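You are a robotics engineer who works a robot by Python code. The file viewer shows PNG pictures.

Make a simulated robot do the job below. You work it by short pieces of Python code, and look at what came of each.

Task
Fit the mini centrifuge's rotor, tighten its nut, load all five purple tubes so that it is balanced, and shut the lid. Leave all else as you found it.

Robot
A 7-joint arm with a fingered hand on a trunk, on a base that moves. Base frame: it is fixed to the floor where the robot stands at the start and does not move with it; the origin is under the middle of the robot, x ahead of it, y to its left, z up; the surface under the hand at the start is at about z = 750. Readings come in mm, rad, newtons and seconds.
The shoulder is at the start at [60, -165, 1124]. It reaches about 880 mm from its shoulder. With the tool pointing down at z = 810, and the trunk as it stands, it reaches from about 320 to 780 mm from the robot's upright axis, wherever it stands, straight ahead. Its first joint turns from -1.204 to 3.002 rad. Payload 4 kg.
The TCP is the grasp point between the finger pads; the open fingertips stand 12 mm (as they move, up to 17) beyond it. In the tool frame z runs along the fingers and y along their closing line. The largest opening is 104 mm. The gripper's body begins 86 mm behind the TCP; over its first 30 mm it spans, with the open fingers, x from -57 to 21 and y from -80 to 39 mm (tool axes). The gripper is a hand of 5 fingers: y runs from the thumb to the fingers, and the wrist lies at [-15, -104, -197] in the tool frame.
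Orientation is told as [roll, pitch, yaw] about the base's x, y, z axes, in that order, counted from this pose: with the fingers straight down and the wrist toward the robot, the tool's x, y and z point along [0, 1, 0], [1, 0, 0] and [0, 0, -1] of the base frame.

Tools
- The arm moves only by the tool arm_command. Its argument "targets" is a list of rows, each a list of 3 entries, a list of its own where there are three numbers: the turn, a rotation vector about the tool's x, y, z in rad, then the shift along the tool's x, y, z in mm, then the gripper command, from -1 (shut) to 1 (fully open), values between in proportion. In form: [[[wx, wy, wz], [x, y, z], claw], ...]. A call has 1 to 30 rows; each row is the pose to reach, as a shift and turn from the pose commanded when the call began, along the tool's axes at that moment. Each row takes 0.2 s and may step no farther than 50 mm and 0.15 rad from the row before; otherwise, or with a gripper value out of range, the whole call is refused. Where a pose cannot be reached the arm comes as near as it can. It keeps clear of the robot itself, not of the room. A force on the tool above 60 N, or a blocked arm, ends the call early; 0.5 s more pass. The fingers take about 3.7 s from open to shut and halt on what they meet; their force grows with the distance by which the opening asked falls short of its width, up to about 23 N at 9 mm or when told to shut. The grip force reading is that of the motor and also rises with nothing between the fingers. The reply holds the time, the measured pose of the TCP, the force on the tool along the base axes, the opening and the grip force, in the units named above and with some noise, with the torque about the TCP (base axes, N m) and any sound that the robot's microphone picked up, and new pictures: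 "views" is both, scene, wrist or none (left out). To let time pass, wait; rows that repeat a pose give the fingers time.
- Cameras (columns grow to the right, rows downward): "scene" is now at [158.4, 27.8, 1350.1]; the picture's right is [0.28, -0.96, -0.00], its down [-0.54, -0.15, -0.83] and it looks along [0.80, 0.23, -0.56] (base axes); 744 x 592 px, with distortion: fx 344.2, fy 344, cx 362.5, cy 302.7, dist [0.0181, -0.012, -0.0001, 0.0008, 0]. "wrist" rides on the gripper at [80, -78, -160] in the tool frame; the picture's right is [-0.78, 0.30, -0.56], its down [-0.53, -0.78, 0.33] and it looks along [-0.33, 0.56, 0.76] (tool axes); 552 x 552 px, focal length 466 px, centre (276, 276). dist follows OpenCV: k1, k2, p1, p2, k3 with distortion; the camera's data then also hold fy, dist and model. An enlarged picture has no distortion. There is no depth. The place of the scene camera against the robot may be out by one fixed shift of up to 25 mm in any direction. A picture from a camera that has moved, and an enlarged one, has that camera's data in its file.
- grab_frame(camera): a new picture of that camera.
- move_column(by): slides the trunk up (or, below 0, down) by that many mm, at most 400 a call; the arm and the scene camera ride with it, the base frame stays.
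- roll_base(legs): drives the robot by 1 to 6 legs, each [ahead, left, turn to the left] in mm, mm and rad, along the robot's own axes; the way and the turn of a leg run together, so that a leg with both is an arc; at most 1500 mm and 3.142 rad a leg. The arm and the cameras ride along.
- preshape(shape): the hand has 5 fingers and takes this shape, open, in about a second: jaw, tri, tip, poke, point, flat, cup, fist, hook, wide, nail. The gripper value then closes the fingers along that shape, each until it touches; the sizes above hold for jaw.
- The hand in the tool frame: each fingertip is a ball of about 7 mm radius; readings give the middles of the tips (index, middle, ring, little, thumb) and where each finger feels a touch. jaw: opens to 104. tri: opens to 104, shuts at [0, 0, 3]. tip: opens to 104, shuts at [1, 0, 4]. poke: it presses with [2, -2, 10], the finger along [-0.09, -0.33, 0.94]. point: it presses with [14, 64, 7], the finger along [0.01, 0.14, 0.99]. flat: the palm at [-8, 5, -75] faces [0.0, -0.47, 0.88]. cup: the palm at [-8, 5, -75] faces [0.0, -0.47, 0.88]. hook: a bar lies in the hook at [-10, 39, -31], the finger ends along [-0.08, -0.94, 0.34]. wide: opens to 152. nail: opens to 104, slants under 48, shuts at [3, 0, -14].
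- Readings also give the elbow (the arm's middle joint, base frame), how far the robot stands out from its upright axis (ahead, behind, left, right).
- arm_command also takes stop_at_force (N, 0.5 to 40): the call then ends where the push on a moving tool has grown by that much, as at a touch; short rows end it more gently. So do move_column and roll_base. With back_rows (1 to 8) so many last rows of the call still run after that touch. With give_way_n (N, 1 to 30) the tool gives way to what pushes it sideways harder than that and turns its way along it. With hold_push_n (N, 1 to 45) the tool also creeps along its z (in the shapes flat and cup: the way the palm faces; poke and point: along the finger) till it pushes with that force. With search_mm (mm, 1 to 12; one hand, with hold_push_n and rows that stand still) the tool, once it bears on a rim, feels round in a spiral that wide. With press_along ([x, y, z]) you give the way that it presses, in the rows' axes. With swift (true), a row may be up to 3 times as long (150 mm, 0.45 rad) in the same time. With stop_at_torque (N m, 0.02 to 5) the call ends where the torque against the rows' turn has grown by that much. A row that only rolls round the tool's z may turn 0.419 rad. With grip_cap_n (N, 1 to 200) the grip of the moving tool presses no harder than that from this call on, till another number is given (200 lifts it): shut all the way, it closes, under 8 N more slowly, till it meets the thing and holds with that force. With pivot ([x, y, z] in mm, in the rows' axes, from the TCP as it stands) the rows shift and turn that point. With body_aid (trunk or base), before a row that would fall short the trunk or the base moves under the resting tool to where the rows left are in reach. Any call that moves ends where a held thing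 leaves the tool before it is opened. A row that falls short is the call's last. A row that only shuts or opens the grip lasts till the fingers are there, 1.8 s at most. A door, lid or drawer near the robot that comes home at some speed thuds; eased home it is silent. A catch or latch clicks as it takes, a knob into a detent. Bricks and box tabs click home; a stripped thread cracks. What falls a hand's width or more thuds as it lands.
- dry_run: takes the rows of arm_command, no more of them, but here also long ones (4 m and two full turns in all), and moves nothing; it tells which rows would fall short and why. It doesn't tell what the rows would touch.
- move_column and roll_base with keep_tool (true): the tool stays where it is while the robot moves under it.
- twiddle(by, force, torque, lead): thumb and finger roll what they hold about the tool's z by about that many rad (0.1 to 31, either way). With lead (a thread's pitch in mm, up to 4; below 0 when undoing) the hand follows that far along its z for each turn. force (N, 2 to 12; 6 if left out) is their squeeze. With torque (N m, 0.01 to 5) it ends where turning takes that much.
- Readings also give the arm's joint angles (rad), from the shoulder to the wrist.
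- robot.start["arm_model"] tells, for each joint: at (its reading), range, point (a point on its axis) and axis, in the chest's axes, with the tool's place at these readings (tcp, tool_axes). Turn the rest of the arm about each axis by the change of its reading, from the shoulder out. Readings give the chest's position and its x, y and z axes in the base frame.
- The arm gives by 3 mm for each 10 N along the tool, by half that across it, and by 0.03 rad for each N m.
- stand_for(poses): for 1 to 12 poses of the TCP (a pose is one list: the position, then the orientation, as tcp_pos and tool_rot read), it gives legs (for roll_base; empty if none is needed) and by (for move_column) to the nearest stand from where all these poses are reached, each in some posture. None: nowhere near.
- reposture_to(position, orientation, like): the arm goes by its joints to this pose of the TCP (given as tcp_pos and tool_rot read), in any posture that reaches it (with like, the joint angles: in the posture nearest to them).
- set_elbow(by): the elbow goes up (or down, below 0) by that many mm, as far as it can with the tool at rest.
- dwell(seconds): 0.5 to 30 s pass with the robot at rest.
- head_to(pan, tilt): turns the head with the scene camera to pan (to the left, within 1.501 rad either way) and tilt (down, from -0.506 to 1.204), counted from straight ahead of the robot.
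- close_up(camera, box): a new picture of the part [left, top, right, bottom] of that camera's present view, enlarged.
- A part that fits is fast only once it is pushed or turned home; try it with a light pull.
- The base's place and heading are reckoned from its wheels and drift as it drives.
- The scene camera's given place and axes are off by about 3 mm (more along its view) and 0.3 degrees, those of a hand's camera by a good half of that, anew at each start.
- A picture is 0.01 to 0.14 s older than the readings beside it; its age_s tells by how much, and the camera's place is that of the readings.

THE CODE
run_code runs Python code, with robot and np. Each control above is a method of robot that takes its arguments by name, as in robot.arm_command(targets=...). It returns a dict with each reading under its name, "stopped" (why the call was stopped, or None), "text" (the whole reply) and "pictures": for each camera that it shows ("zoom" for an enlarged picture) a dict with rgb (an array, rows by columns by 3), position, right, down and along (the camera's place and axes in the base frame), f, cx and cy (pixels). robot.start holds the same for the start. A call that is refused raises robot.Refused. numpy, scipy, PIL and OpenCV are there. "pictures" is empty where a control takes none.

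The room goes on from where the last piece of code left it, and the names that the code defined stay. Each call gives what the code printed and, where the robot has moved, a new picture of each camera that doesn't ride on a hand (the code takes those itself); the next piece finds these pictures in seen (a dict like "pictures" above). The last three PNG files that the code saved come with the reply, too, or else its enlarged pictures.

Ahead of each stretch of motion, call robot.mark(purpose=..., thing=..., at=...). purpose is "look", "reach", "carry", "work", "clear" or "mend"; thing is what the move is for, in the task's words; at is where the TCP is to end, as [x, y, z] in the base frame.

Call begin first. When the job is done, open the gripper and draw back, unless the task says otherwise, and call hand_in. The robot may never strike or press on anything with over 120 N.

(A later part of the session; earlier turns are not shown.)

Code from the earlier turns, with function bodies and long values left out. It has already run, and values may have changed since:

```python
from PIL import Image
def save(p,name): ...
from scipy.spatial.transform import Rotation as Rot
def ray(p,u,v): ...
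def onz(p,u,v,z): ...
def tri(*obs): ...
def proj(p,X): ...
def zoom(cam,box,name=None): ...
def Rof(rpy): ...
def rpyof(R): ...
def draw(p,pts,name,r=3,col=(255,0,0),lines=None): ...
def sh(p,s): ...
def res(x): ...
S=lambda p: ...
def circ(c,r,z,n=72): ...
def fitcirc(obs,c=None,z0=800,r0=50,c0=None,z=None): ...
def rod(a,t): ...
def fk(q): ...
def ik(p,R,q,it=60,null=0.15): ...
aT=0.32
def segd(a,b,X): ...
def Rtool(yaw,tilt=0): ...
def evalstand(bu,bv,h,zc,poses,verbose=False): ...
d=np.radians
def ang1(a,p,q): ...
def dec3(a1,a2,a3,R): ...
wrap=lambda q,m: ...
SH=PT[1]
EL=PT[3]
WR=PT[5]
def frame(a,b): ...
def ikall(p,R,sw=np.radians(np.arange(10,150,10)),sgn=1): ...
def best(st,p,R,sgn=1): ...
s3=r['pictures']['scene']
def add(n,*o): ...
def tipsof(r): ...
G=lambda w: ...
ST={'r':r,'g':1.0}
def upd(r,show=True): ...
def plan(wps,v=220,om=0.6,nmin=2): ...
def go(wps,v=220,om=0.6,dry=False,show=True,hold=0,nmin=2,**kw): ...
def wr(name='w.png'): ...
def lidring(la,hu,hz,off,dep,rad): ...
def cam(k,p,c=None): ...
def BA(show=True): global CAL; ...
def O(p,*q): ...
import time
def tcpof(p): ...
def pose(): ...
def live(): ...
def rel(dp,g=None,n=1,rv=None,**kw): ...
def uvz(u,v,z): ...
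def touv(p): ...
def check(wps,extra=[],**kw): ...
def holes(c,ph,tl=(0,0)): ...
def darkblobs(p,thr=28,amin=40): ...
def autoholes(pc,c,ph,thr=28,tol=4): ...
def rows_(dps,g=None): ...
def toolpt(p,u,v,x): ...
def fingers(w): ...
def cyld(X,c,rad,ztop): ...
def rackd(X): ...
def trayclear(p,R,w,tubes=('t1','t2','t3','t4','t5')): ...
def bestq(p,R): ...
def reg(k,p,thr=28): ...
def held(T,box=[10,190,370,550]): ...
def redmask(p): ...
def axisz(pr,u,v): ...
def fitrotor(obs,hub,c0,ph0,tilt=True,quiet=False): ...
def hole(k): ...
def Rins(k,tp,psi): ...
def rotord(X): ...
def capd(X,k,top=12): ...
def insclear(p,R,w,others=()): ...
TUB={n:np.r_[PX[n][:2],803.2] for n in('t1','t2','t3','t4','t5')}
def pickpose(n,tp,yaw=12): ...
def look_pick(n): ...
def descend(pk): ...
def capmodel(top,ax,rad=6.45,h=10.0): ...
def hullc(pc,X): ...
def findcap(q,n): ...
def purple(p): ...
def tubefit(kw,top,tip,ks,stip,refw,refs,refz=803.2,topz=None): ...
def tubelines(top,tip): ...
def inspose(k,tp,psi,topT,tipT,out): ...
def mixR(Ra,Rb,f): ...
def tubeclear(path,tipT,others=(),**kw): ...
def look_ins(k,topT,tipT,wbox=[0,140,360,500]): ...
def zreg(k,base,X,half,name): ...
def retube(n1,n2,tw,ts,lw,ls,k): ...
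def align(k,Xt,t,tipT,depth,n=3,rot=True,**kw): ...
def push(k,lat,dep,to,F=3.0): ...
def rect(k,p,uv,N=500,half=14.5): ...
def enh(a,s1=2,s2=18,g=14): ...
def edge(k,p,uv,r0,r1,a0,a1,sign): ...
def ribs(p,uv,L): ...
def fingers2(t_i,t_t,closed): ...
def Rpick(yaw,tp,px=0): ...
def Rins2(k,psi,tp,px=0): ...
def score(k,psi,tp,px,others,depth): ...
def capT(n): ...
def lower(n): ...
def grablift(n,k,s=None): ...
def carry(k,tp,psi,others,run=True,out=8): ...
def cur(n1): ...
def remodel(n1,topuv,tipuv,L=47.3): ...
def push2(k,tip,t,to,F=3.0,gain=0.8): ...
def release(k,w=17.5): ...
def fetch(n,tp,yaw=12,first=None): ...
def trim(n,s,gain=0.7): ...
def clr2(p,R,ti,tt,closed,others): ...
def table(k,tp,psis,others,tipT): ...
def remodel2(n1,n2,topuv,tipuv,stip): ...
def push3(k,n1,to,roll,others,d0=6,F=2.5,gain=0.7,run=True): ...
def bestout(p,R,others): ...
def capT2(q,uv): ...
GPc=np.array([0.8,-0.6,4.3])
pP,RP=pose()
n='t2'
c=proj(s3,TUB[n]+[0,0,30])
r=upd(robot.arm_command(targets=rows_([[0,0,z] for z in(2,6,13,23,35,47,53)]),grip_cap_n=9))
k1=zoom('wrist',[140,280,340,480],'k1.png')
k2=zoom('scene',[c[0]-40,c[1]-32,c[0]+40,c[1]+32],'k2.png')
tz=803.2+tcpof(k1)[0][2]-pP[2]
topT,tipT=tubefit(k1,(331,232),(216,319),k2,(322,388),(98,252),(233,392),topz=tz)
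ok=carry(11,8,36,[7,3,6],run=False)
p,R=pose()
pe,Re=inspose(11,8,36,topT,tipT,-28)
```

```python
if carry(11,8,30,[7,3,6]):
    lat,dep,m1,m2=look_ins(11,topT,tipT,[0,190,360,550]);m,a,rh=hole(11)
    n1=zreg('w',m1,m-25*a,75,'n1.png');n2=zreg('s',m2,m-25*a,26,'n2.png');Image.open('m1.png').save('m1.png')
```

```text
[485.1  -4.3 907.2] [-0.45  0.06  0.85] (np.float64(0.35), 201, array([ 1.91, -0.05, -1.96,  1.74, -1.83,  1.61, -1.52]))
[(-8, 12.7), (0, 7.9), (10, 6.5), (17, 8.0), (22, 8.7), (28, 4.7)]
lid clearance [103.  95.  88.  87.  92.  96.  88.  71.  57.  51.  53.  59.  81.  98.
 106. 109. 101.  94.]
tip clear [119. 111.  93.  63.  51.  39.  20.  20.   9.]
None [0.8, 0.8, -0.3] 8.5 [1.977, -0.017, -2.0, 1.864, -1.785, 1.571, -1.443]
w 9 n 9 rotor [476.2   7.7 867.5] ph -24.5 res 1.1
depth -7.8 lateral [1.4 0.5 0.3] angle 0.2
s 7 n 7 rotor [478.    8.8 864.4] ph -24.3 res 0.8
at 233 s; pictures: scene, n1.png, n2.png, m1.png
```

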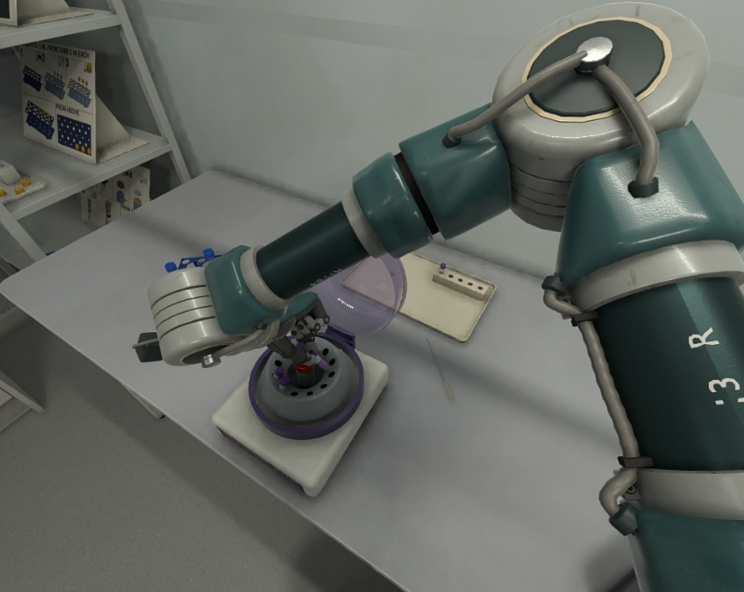

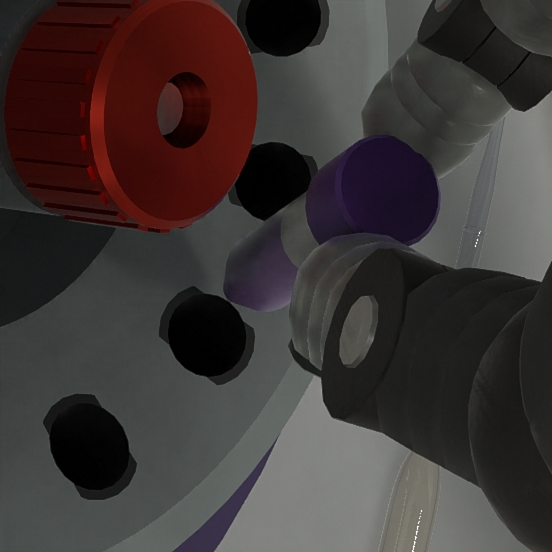

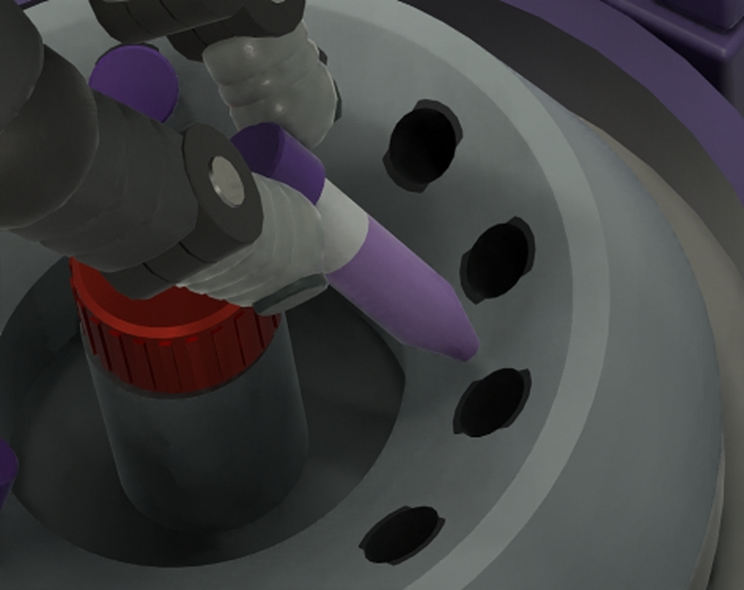

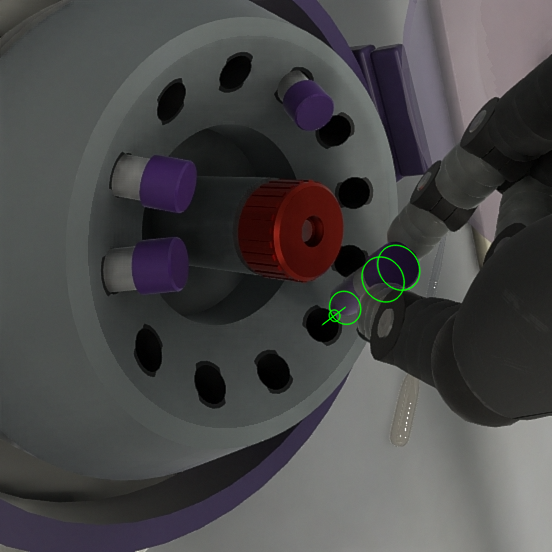

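```python
print(tri((n1,391,187),(n2,251,156)),cur(n1)[0])
topT,tipT=remodel2(n1,n2,(391,187),(237,294),(468,350));top,tip,t=cur(n1)
e=tip-m;print(e@a,e-(e@a)*a,t-a);tipeff=m+(e@a)*a+0.7*(e-(e@a)*a)
r=align(11,tipeff,t,tipT,0.5,n=3);time.sleep(0.3);print(r['wrist_force'],r.get('touch'))
lat,dep,m1,m2=look_ins(11,topT,tipT,[0,190,360,550]);n1=zreg('w',m1,m-20*a,75,'n1.png');n2=zreg('s',m2,m-20*a,24,'n2.png')
if np.linalg.norm(lat)<2.0:
    push3(11,n1,27,0,[7,3,6])
    lat,dep,m1,m2=look_ins(11,topT,tipT,[0,150,360,510]);n1=zreg('w',m1,m-12*a,75,'n1.png');n2=zreg('s',m2,m-12*a,24,'n2.png')
```

```text
(array([487.4,  -1.5, 904.6]), [0.2, 0.2]) [486.21239739  -2.25461369 905.05763478]
tip moved [ 2.1  1.7 -1.4] [0.1, 0.1] top moved [0.3 0.9 0. ] L 48.3
-6.7306823828612705 [ 3.15603537  2.64322328 -0.21345223] [ 0.02602298  0.03094027 -0.00594126]
[-0.2, 0.4, -0.1] [[1.6, 6.0, 4.3], None, None, None, [0.8, -5.5, 3.1]]
w 8 n 7 rotor [476.2   7.6 868.2] ph -24.6 res 0.9
depth 2.0 lateral [ 0.8  0.7 -0. ] angle 0.2
s 7 n 6 rotor [477.8   8.4 865. ] ph -24.3 res 0.6
[(4, 6.9, 'idx1/rot'), (6, 6.5, 'idx1/rot'), (8, 6.4, 'idx1/rot'), (10, 6.6, 'idx1/rot'), (12, 7.0, 'idx1/rot'), (15, 7.4, 'idx1/rot'), (17, 7.9, 'idx1/rot'), (19, 8.4, 'idx1/rot'), (21, 8.8, 'idx2/rot'), (23, 8.9, 'idx2/rot'), (25, 9.2, 'idx2/rot'), (27, 7.4, 'nail/rot')] (np.float64(6.501354422726704), 'nail/rot')
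every row is in reach
fingertips at the last pose, as now be
stopped None t 236.6 pos [497.5, -19.9, 878.6] rot [-0.442, 0.095, 0.823] F [0.1, 0.7, 0.5] M [0.0, -0.02, 0.0] w 8.5 gf 4.4
   q [1.932, 0.009, -2.046, 1.892, -1.808, 1.55, -1.407] elb [609.7, -199.0, 1235.2] tips [[0.9, 11.3, 4.1], [-7.9, -2.3, -56.1], [-24.4, -4.6, -62.9], [-35.4, -7.1, -68.6], [-0.3, -12.2, 2.6]]
   >> touch: [[2.0, 6.1, 3.2], -, -, -, [1.6, -6.2, 4.3]]
   >> joints allow a turn about the tool's z of: [1.571, -1.222]
w 6 n 6 rotor [476.7   7.  867.4] ph -24.4 res 0.7
depth 27.1 lateral [ 0.3  0.7 -0.3] angle 0.2
s 4 n 3 rotor [476.8   4.7 871.6] ph -24.8 res 0.9
at 237 s; pictures: scene, m2.png, n1.png, n2.png
```

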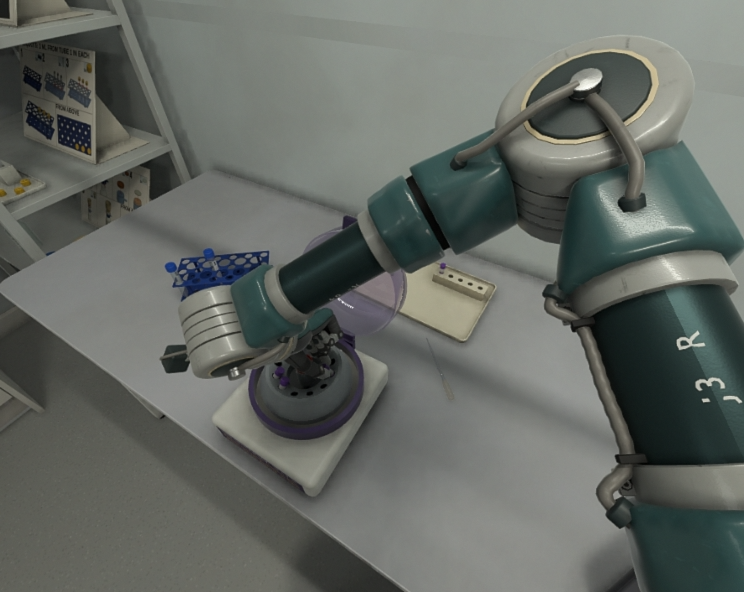

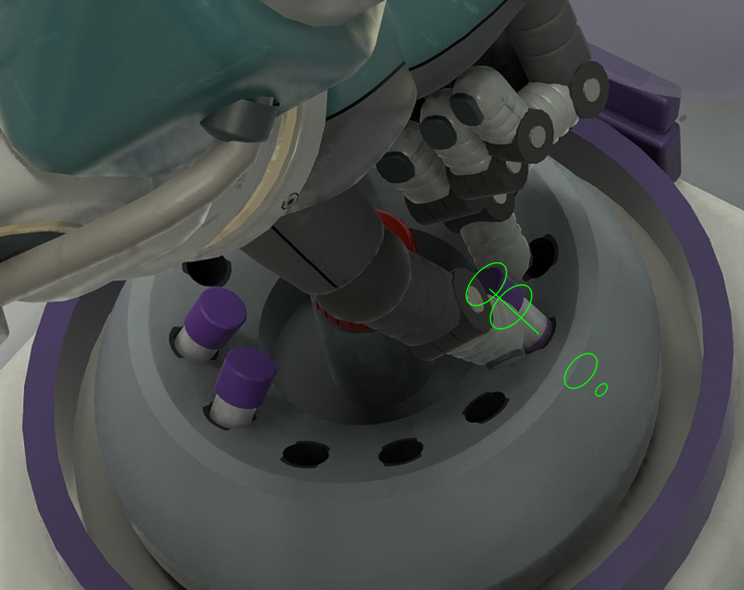

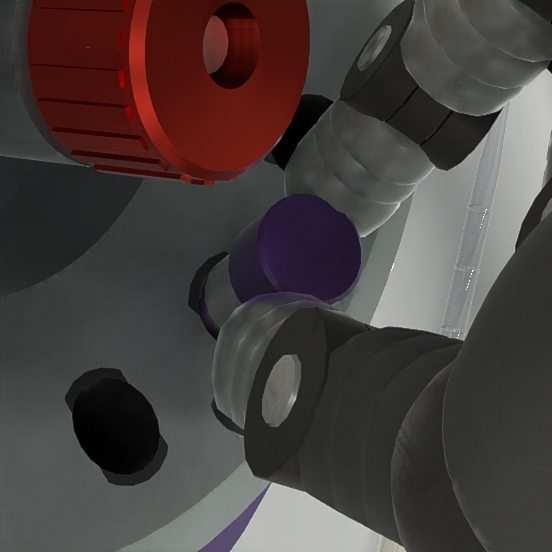

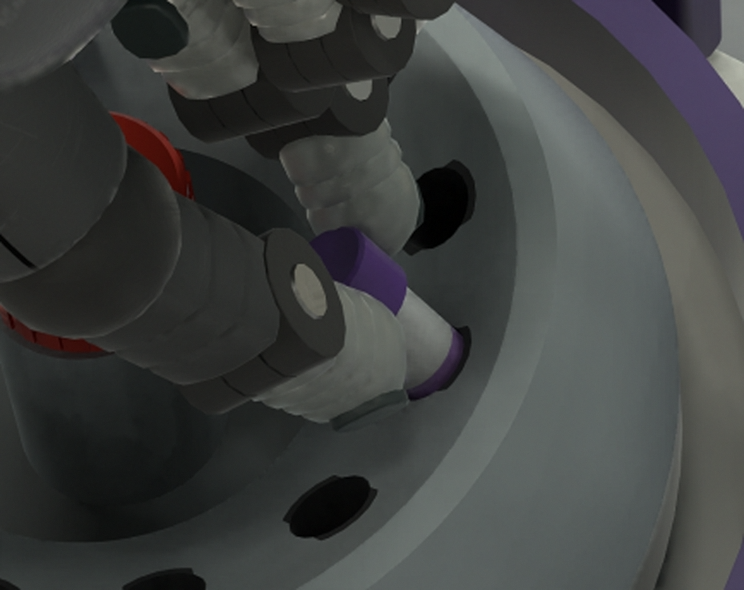

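```python
table(0,8,range(50,96,10),[7,3,6,11],tipT)
n1=release(11,18)
if ST['r'].get('touch') is None:
    p,R=pose();pk,Rk=fetch('t1',12,yaw=6,first=(p-8*a+[0,0,23],R))
    if pk is not None:
        k1=zoom('wrist',[170,250,370,450],'k1.png');findcap(k1,'t1');k3=zoom('scene',[250,320,370,420],'k3.png');k3r=reg('s',k3)
```

```text
50 [14.6, 9.9, 7.9, 3.5, 0.7, -2.2, -4.9] [(-0.5, 'nail/cap'), (-3.4, 'nail/cap'), (-5.9, 'nail/cap')] 0.45
60 [13.4, 8.4, 6.3, 4.0, 1.1, -1.8, -3.5] [(0.1, 'nail/cap'), (-2.4, 'nail/cap'), (-3.6, 'th/cap')] 0.54
70 [12.2, 6.9, 4.6, 4.6, 1.9, -0.2, -0.9] [(2.1, 'nail/cap'), (0.6, 'th/cap'), (-1.3, 'th/cap')] 0.58
80 [11.2, 5.5, 2.9, 3.1, 3.4, 2.4, 1.1] [(3.7, 'idx1/rot'), (2.7, 'th/cap'), (1.2, 'th/cap')] 0.61
90 [10.2, 4.1, 1.1, 0.8, 0.7, 0.1, 0.4] [(0.6, 'idx2/rot'), (0.3, 'idx2/rot'), (0.9, 'idx2/rot')] 0.42
16.7 [0.3, 15.8, 4.5] [0.1, -17.1, 2.7] None None
lid clearance [81. 92. 98. 91. 84. 66. 48. 47. 49. 59. 72. 89. 85. 80. 72. 74. 83. 93.
 94. 94.]
None [0.4, 0.5, -0.4]
live [896.   62.8 821.4] [0.2131 0.0017 0.4248]
aim [896.9  62.2 801.9]
cap [895.1  63.4 803.2] area 0.88 in tool [-4.  -0.5 22.5]
s 8 n 8 rotor [477.6   7.9 866. ] ph -24.3 res 0.3
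at 243 s; pictures: scene, n1.png, k1.png, k3.png
```

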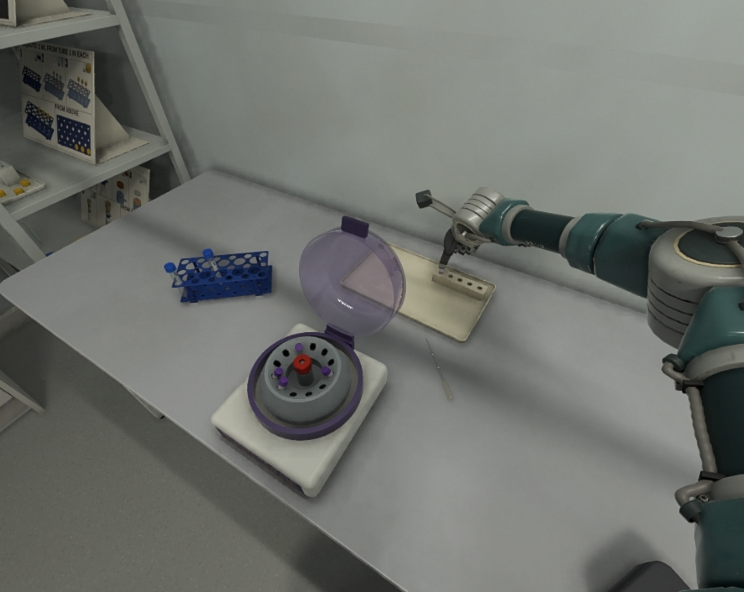

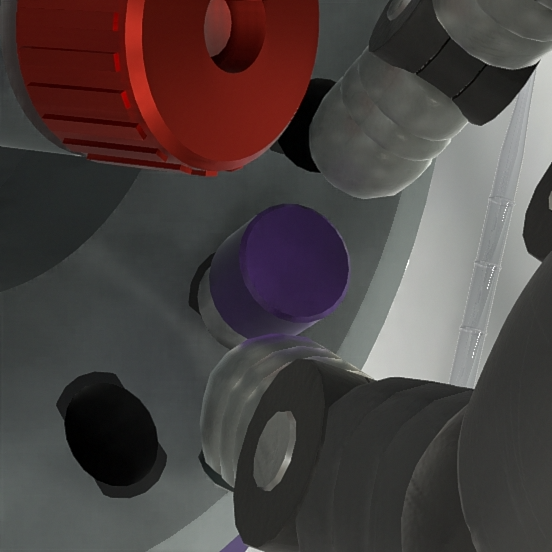

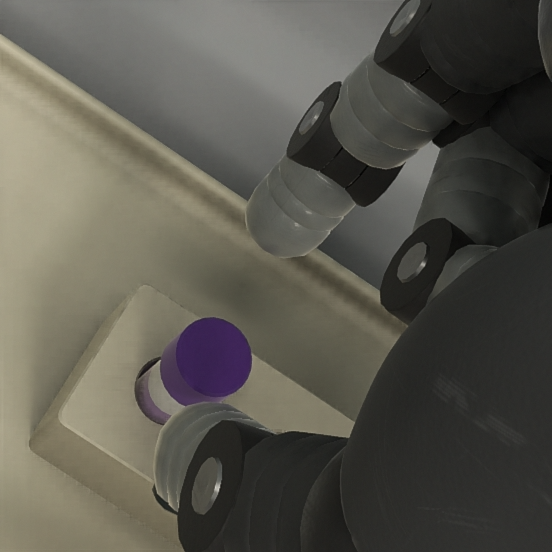

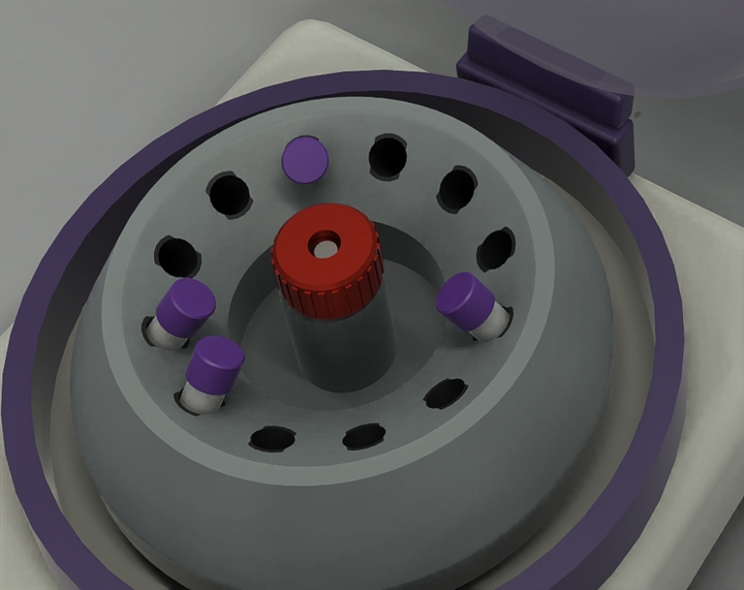

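```python
s=capT2(k1,(214,356))-GPc;p,R=pose();e=R@s;print(e)
r=upd(robot.arm_command(targets=rows_([[0.7*e[0],0.7*e[1],e[2]*f] for f in(0.25,0.55,0.85,1)])),False);time.sleep(0.3);print(r.get('touch'))
k1=zoom('wrist',[170,250,370,450],'k1.png');findcap(k1,'t1')
L1=zoom('scene',[290,205,430,355],'L1.png');L2=zoom('scene',[330,208,385,248],'L2.png');L3=zoom('scene',[315,315,370,358])
```

```text
cap [894.3  63.5 803.2] [-3.6 -1.2 22.6]
[ -0.36739072  -0.60592947 -18.80642102]
None
cap [896.2  63.9 803.2] area 0.84 in tool [0.9 0.1 5.6]
at 244 s; pictures: scene, k1.png, L1.png, L2.png
```

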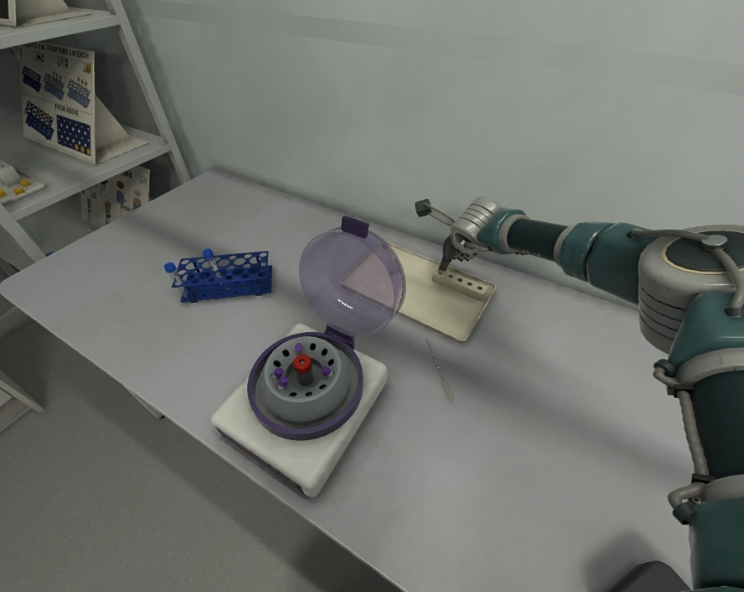

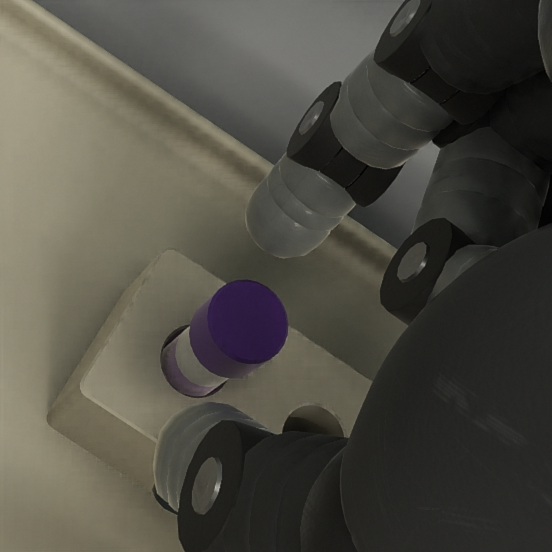

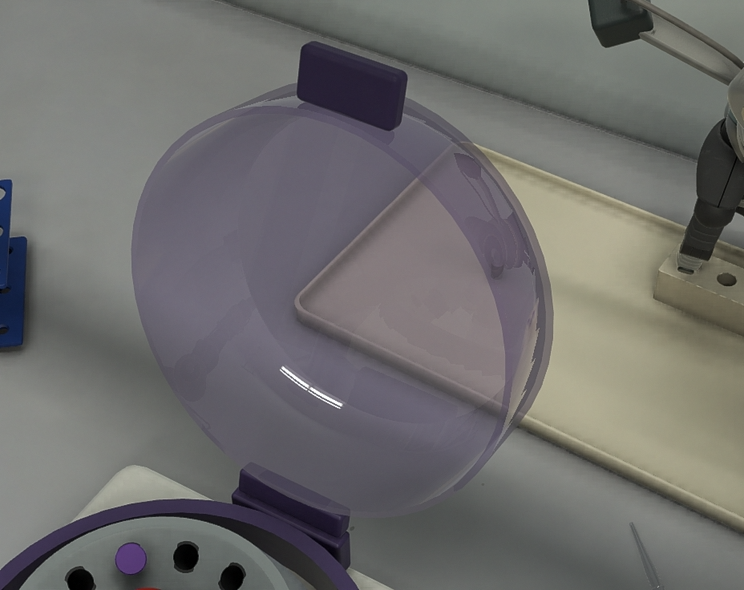

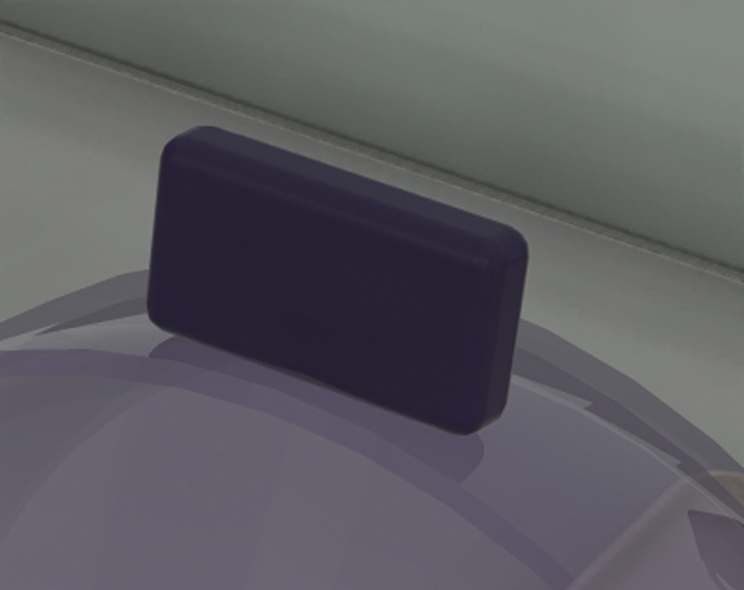

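```python
print(capT2(k1,(248,320)))
s=[0,0,1.2]
r=upd(robot.arm_command(targets=[[[0,0,0],s,G(20)],[[0,0,0],s,-1],[[0,0,0],s,-1]],grip_cap_n=8));ST['g']=-1
pP,RP=pose();zoom('wrist',[170,250,370,450],'k0.png');tc=r.get('touch')
if tc and tc[0] and tc[4] and 11<tc[0][1]-tc[4][1]<15 and r['gripper_force']>3:
    robot.mark(purpose='carry',thing='purple tube',at=hole(0)[0].round().tolist())
    r=upd(robot.arm_command(targets=rows_([[0,0,z] for z in(4,11,20,30,42,54,60)])));time.sleep(0.3)
    k1=zoom('wrist',[140,280,340,480],'k1.png');c=proj(s3,TUB['t1']+[0,0,30]);k2=zoom('scene',[c[0]-40,c[1]-32,c[0]+40,c[1]+32],'k2.png');tz=803.2+tcpof(k1)[0][2]-pP[2]
```

```text
cap [895.3  63.8 803.2] [ 1.2 -0.7  5.6]
[ 1.19018647 -0.72698912  5.62489585]
stopped None t 246.3 pos [896.0, 62.2, 803.3] rot [0.216, 0.0, 0.423] F [0.3, 0.5, -0.4] M [-0.03, 0.0, -0.03] w 9.1 gf 7.9
   q [1.574, 0.499, -2.051, 1.0, -1.899, 0.682, -1.81] elb [724.8, -316.6, 1111.2] tips [[1.4, 11.5, 3.7], [-8.7, -2.6, -52.4], [-24.5, -6.9, -61.0], [-35.7, -8.1, -66.8], [-0.9, -11.0, 2.8]]
   >> mean force: [-0.11, -0.17, -0.09]
   >> touch: [[0.5, 7.1, 3.5], -, -, -, [0.5, -6.2, 3.2]]
   >> joints allow a turn about the tool's z of: [0.873, -0.349]
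stopped None t 248.2 pos [896.7, 61.9, 862.1] rot [0.215, 0.001, 0.423] F [-0.3, -0.1, -0.1] M [0.0, 0.02, -0.01] w 9.0 gf 8.5
   q [1.682, 0.532, -2.049, 1.068, -1.838, 0.761, -1.852] elb [727.7, -326.8, 1146.8] tips [[0.7, 11.4, 3.6], [-7.8, -1.6, -58.7], [-25.0, -4.0, -65.2], [-37.7, -5.3, -69.8], [-0.9, -11.0, 2.8]]
   >> touch: [[1.0, 7.8, 3.9], -, -, -, [0.7, -5.8, 3.0]]
   >> joints allow a turn about the tool's z of: [0.873, -0.524]
at 248 s; pictures: scene, k0.png, k1.png, k2.png
```

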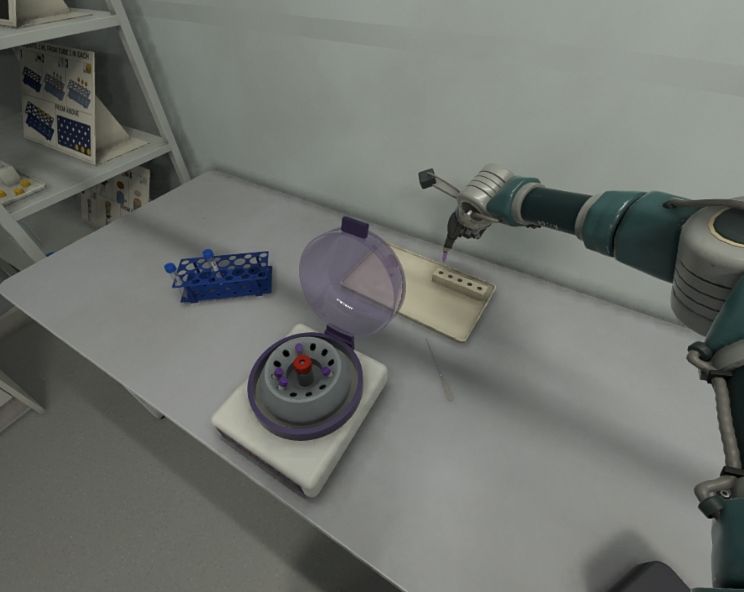

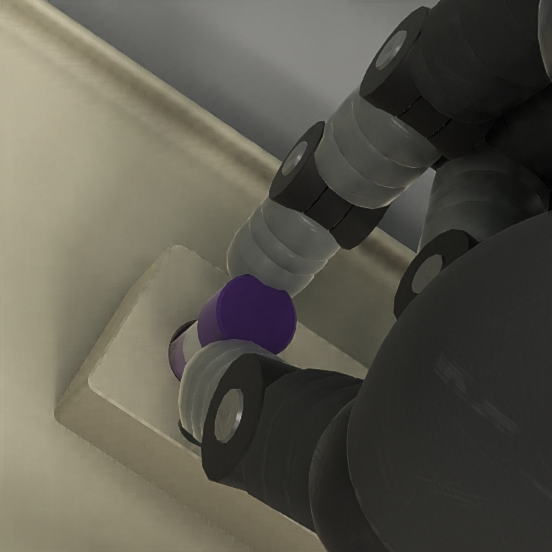

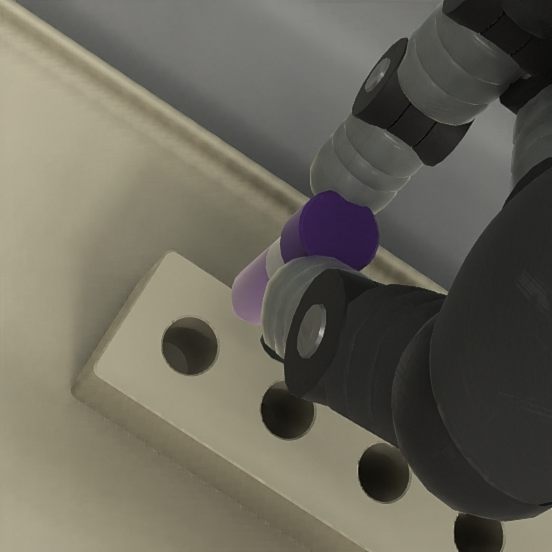

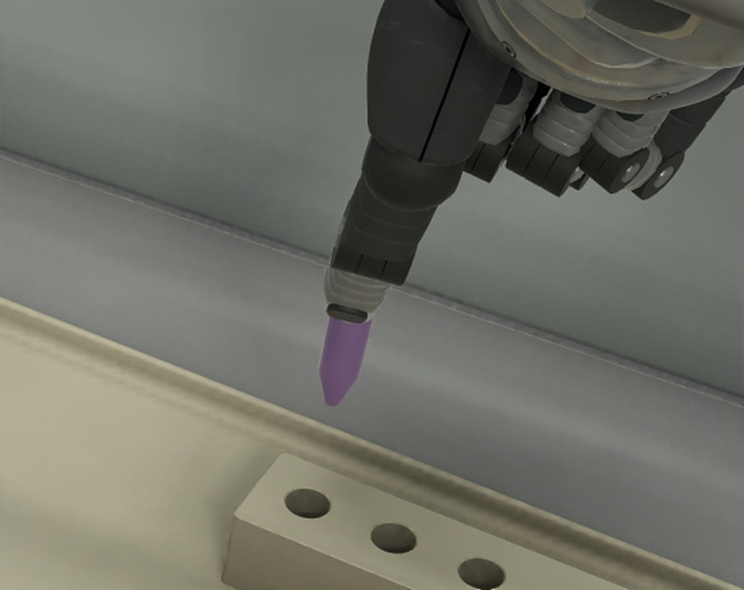

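```python
topT,tipT=tubefit(k1,(340,230),(246,306),k2,(332,400),(190,346),(308,503),refz=779.3,topz=tz);print(topT,tipT)
topT=topT+np.array([-0.9,0.5,0])
table(0,12,range(60,96,5),[7,3,6,11],tipT)
ok=carry(0,12,78,[7,3,6,11],run=False)
p,R=pose();pe,Re=inspose(0,12,82,topT,tipT,-22)
print(ok,robot.dry_run(targets=[[Rot.from_matrix(R.T@Rx).as_rotvec().tolist(),(R.T@(px-p)).tolist(),-1] for px,Rx in[(uvz(80,-155,970),Rtool(aT+d(8),d(-5))),inspose(0,12,78,topT,tipT,25),(pe,Re)]])['text'])
```

```text
off [ 0.2 -0.3  0. ] tip [895.8  62.4 814.1] [0.4, 0.4] top [895.5  62.5 862.8] len 48.7 axis [ 0.006 -0.003 -1.   ]
[1.40706883 0.77351749 0.57329268] [-9.13728777  1.01471972 48.07396479]
Traceback (most recent call last):
  File "code93", line 4, in <module>
    table(0,12,range(60,96,5),[7,3,6,11],tipT)
    ~~~~~^^^^^^^^^^^^^^^^^^^^^^^^^^^^^^^^^^^^^
  File "code77", line 10, in table
    print(psi,[round(float(clr2(*inspose(k,tp,psi,topT,tipT,-dd),10.3,12.2,True,others)[0]),1) for dd in(-8,0,8,14,17,20,23)],[(lambda c:(round(float(c[0]),1),c[1]))(clr2(*inspose(k,tp,psi,topT,tipT,-dd),14.5,16,False,others)) for dd in(17,20,23)],bestq(*inspose(k,tp,psi,topT,tipT,0))[0])
                                                                                                                                                                                                                                                        ~~~~~^^^^^^^^^^^^^^^^^^^^^^^^^^^^^^^^
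  File "code36", line 20, in bestq
    o=ikall(Rb.T@(np.array(p,float)-b),Rb.T@R)
  File "code9", line 19, in ikall
    W=p+R@WT;D=np.linalg.norm(W-SH);c=(D*D-L1*L1-L2*L2)/(2*L1*L2)
                                           ~~^~~
TypeError: unsupported operand type(s) for *: 'dict' and 'dict'
at 248 s; pictures: none, as the robot has not moved
```

```python
lid1,lid2,lid3=L1,L2,L3;L1=np.linalg.norm(EL-SH);L2=np.linalg.norm(WR-EL)
table(0,12,range(60,96,5),[7,3,6,11],tipT)
p,R=pose();pe,Re=inspose(0,12,82,topT,tipT,-22)
t_=robot.dry_run(targets=[[Rot.from_matrix(R.T@Rx).as_rotvec().tolist(),(R.T@(px-p)).tolist(),-1] for px,Rx in[(uvz(80,-155,970),Rtool(aT+d(8),d(-5))),inspose(0,12,74,topT,tipT,25),(pe,Re)]])['text'];print(t_)
if t_.startswith('every') and carry(0,12,74,[7,3,6,11],out=10):
    lat,dep,m1,m2=look_ins(0,topT,tipT,[0,190,360,550]);m,a,rh=hole(0)
    n1=zreg('w',m1,m-25*a,75,'n1.png');n2=zreg('s',m2,m-25*a,26,'n2.png');Image.open('m1.png').save('m1.png')
```

```text
60 [12.1, 6.4, 3.7, 4.5, 1.6, -1.3, -4.0] [(0.8, 'nail/cap'), (-2.1, 'nail/cap'), (-4.2, 'nail/cap')] 0.55
65 [11.6, 5.8, 2.9, 3.8, 1.9, -1.0, -3.8] [(1.2, 'nail/cap'), (-1.6, 'nail/cap'), (-3.4, 'th/cap')] 0.56
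70 [11.2, 5.2, 2.1, 2.9, 2.1, -0.8, -3.2] [(1.9, 'nail/cap'), (-0.4, 'nail/cap'), (-2.5, 'th/cap')] 0.58
75 [10.8, 4.6, 1.3, 1.9, 2.4, -0.1, -1.7] [(3.0, 'nail/cap'), (0.8, 'th/cap'), (-1.4, 'th/cap')] 0.59
80 [10.4, 4.1, 0.6, 0.9, 1.2, 0.9, -0.5] [(1.5, 'idx1/rot'), (1.7, 'th/cap'), (-0.3, 'th/cap')] 0.6
85 [10.1, 3.6, -0.1, -0.2, 0.0, -0.3, 0.1] [(0.1, 'idx1/rot'), (0.2, 'idx2/rot'), (0.8, 'idx2/rot')] 0.53
90 [9.7, 3.2, -0.8, -1.3, -1.2, -1.7, -1.4] [(-1.5, 'idx1/rot'), (-1.6, 'idx2/rot'), (-0.8, 'idx2/rot')] 0.4
95 [9.4, 2.9, -1.5, -2.3, -2.5, -3.2, -3.0] [(-3.1, 'idx1/rot'), (-3.4, 'idx2/rot'), (-2.6, 'idx2/rot')] 0.27
every row is in reach
fingertips at the last pose, as now bent (base frame): [[503.0, 5.0, 873.0], [491.0, 11.0, 937.0], [505.0, 14.0, 948.0], [514.0, 17.0, 957.0], [505.0, -16.0, 882.0]]
[486.    1.8 909.4] [-0.36  0.26  1.54] (np.float64(0.58), 179, array([ 1.83,  0.17, -1.85,  1.84, -1.9 ,  1.3 , -2.24]))
[(-8, 10.8), (0, 4.7), (10, 1.6), (17, 2.3), (22, -1.6), (28, -4.0)]
lid clearance [107. 100.  94.  92.  95.  99.  96.  77.  62.  51.  52.  54.  60.  74.
  89.  97. 103. 108. 111. 113. 115. 101.  93.]
tip clear [59. 51. 44. 40. 34. 26. 19. 14. 11.]
None [-0.3, -0.3, -0.4] 10.5 [1.958, 0.188, -1.96, 1.96, -1.855, 1.218, -2.131]
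w 6 n 5 rotor [475.    8.1 867.5] ph -24.4 res 0.3
depth -8.8 lateral [-0.2 -0.8  0.1] angle 0.4
s 7 n 6 rotor [477.7   7.9 865.9] ph -24.3 res 0.8
at 253 s; pictures: scene, n1.png, n2.png, m1.png
```

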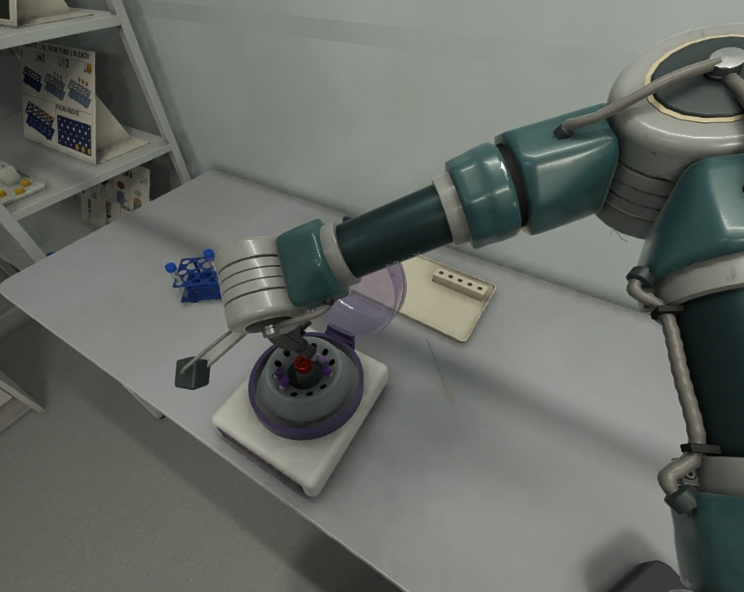

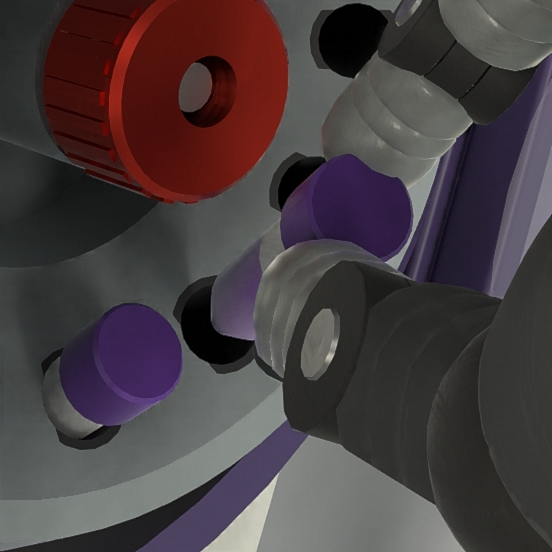

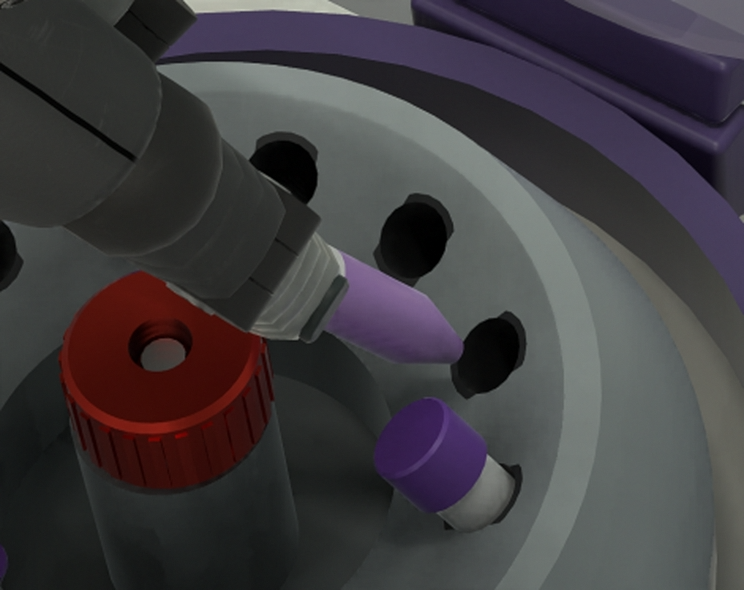

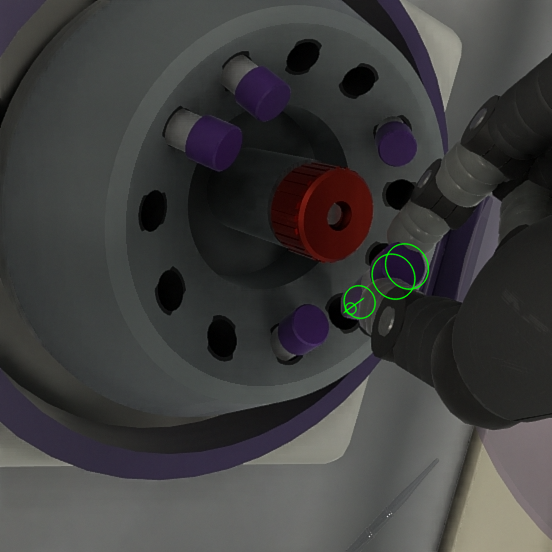

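```python
topT,tipT=remodel2(n1,n2,(362,207),(226,319),(453,353));top,tip,t=cur(n1)
e=tip-m;print(e@a,e-(e@a)*a,t-a,proj(n2,tip-25*t));tipeff=m+(e@a)*a+0.7*(e-(e@a)*a)
r=align(0,tipeff,t,tipT,0.0,n=3);time.sleep(0.3);print(r['wrist_force'],r.get('touch'))
lat,dep,m1,m2=look_ins(0,topT,tipT,[0,190,360,550]);n1=zreg('w',m1,m-20*a,75,'n1.png');n2=zreg('s',m2,m-20*a,24,'n2.png')
for ro in(0,4,8): push3(0,n1,20,ro,[7,3,6,11],run=False)
```

```text
tip moved [-1.  -1.6  0.1] [0.4, 0.4] top moved [-0.6 -0.  -0.6] L 48.1
-9.032276862405297 [-1.08130795e+00 -2.39896825e+00  1.19194358e-03] [ 0.0025106  -0.03533185  0.01264634] [334.41439173 289.03498239]
[0.0, -0.2, -0.5] [[0.3, 6.9, 3.2], None, None, None, [0.8, -5.3, 2.6]]
w 6 n 5 rotor [476.3   8.7 867.1] ph -24.4 res 0.1
depth 0.3 lateral [-0.9  0.6 -0.7] angle 0.2
s 7 n 4 rotor [477.8   8.6 864.7] ph -24.3 res 0.3
[(2, 4.1, 'idx1/rot'), (5, 3.0, 'idx1/rot'), (7, 2.5, 'idx1/rot'), (9, 2.3, 'idx1/rot'), (11, 2.5, 'idx1/rot'), (13, 2.8, 'idx1/rot'), (16, 3.1, 'idx1/rot'), (18, 1.3, 'nail/cap'), (20, -0.4, 'nail/cap')] (np.float64(0.5161840999143639), 'th/cap')
every row is in reach
fingertips at the last pose, as now be
[(2, 4.1, 'idx1/rot'), (5, 3.0, 'idx1/rot'), (7, 2.4, 'idx1/rot'), (9, 2.2, 'idx1/rot'), (11, 2.2, 'idx1/rot'), (13, 2.3, 'idx1/rot'), (16, 2.5, 'idx1/rot'), (18, 2.0, 'nail/cap'), (20, 0.6, 'nail/cap')] (np.float64(1.3480767077125204), 'th/cap')
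every row is in reach
fingertips at the last pose, as now be
[(2, 4.1, 'idx1/rot'), (5, 3.0, 'idx1/rot'), (7, 2.4, 'idx1/rot'), (9, 2.0, 'idx1/rot'), (11, 1.9, 'idx1/rot'), (13, 1.9, 'idx1/rot'), (16, 1.8, 'idx1/rot'), (18, 1.8, 'idx1/rot'), (20, 1.4, 'idx2/rot')] (np.float64(1.8976428109985495), 'idx2/rot')
every row is in reach
fingertips at the last pose, as now be
at 254 s; pictures: scene, m2.png, n1.png, n2.png
```

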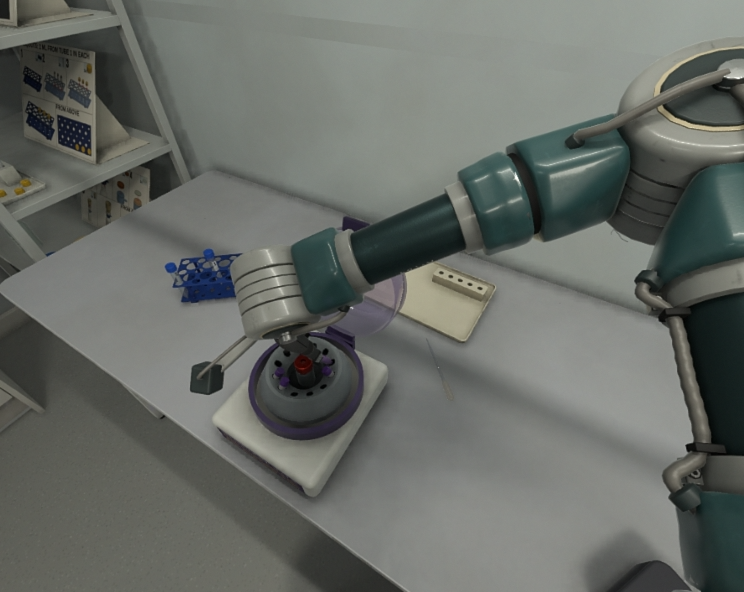

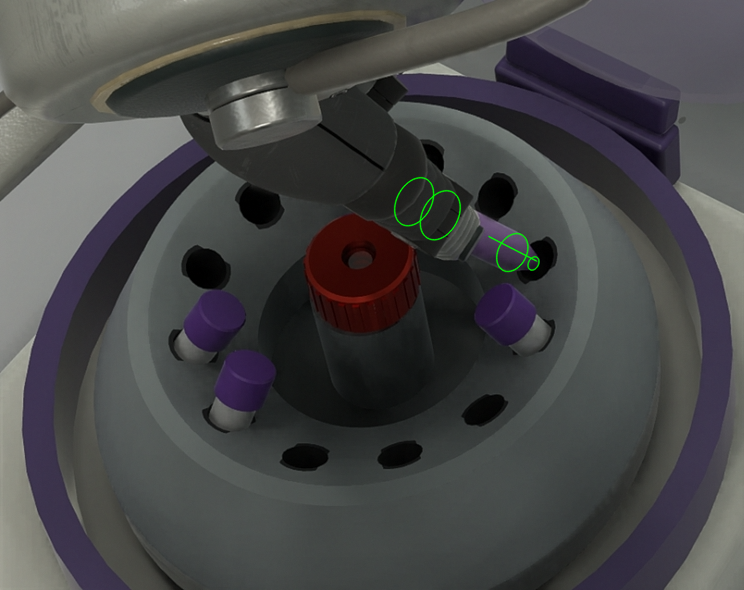

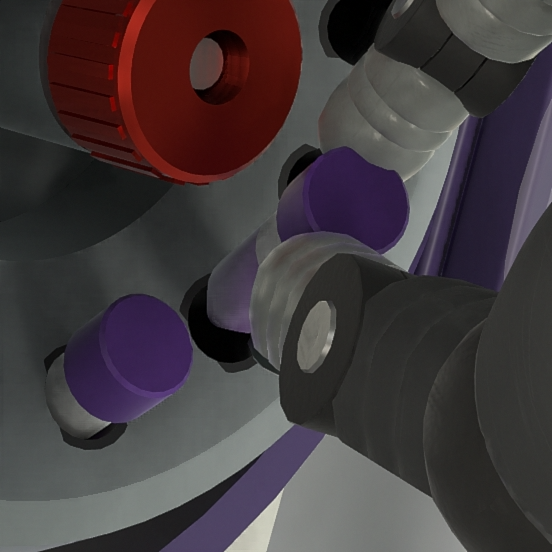

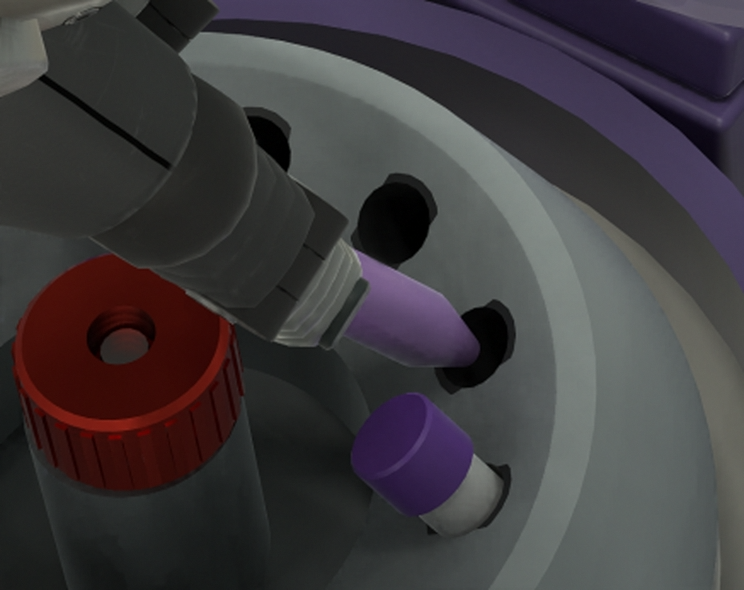

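```python
push3(0,n1,20,7,[7,3,6,11])
lat,dep,m1,m2=look_ins(0,topT,tipT,[0,150,360,510]);n1=zreg('w',m1,m-12*a,75,'n1.png');n2=zreg('s',m2,m-12*a,24,'n2.png')
```

```text
[(2, 4.1, 'idx1/rot'), (5, 3.0, 'idx1/rot'), (7, 2.4, 'idx1/rot'), (9, 2.1, 'idx1/rot'), (11, 2.0, 'idx1/rot'), (13, 2.0, 'idx1/rot'), (16, 2.0, 'idx1/rot'), (18, 2.0, 'idx1/rot'), (20, 1.4, 'nail/cap')] (np.float64(2.0014865618007693), 'th/cap')
every row is in reach
fingertips at the last pose, as now be
stopped None t 256.2 pos [502.8, -5.6, 883.2] rot [-0.321, 0.287, 1.67] F [0.4, -0.2, 0.2] M [-0.02, 0.01, -0.01] w 10.4 gf 8.2
   q [1.911, 0.262, -1.998, 1.97, -1.883, 1.115, -2.285] elb [669.9, -258.4, 1227.5] tips [[1.2, 11.1, 3.5], [-7.8, -1.6, -58.7], [-25.0, -4.0, -65.2], [-37.7, -5.3, -69.8], [-0.1, -11.5, 2.7]]
   >> touch: [[0.4, 6.3, 3.2], -, -, -, [1.2, -6.1, 3.3]]
   >> joints allow a turn about the tool's z of: [5.76, -0.349]
w 5 n 5 rotor [475.5   7.7 867.3] ph -24.4 res 0.4
depth 20.0 lateral [-0.7 -0.2 -0.4] angle 0.1
s 5 n 5 rotor [478.    8.6 864.5] ph -24.4 res 0.3
at 256 s; pictures: scene, m2.png, n1.png, n2.png
```

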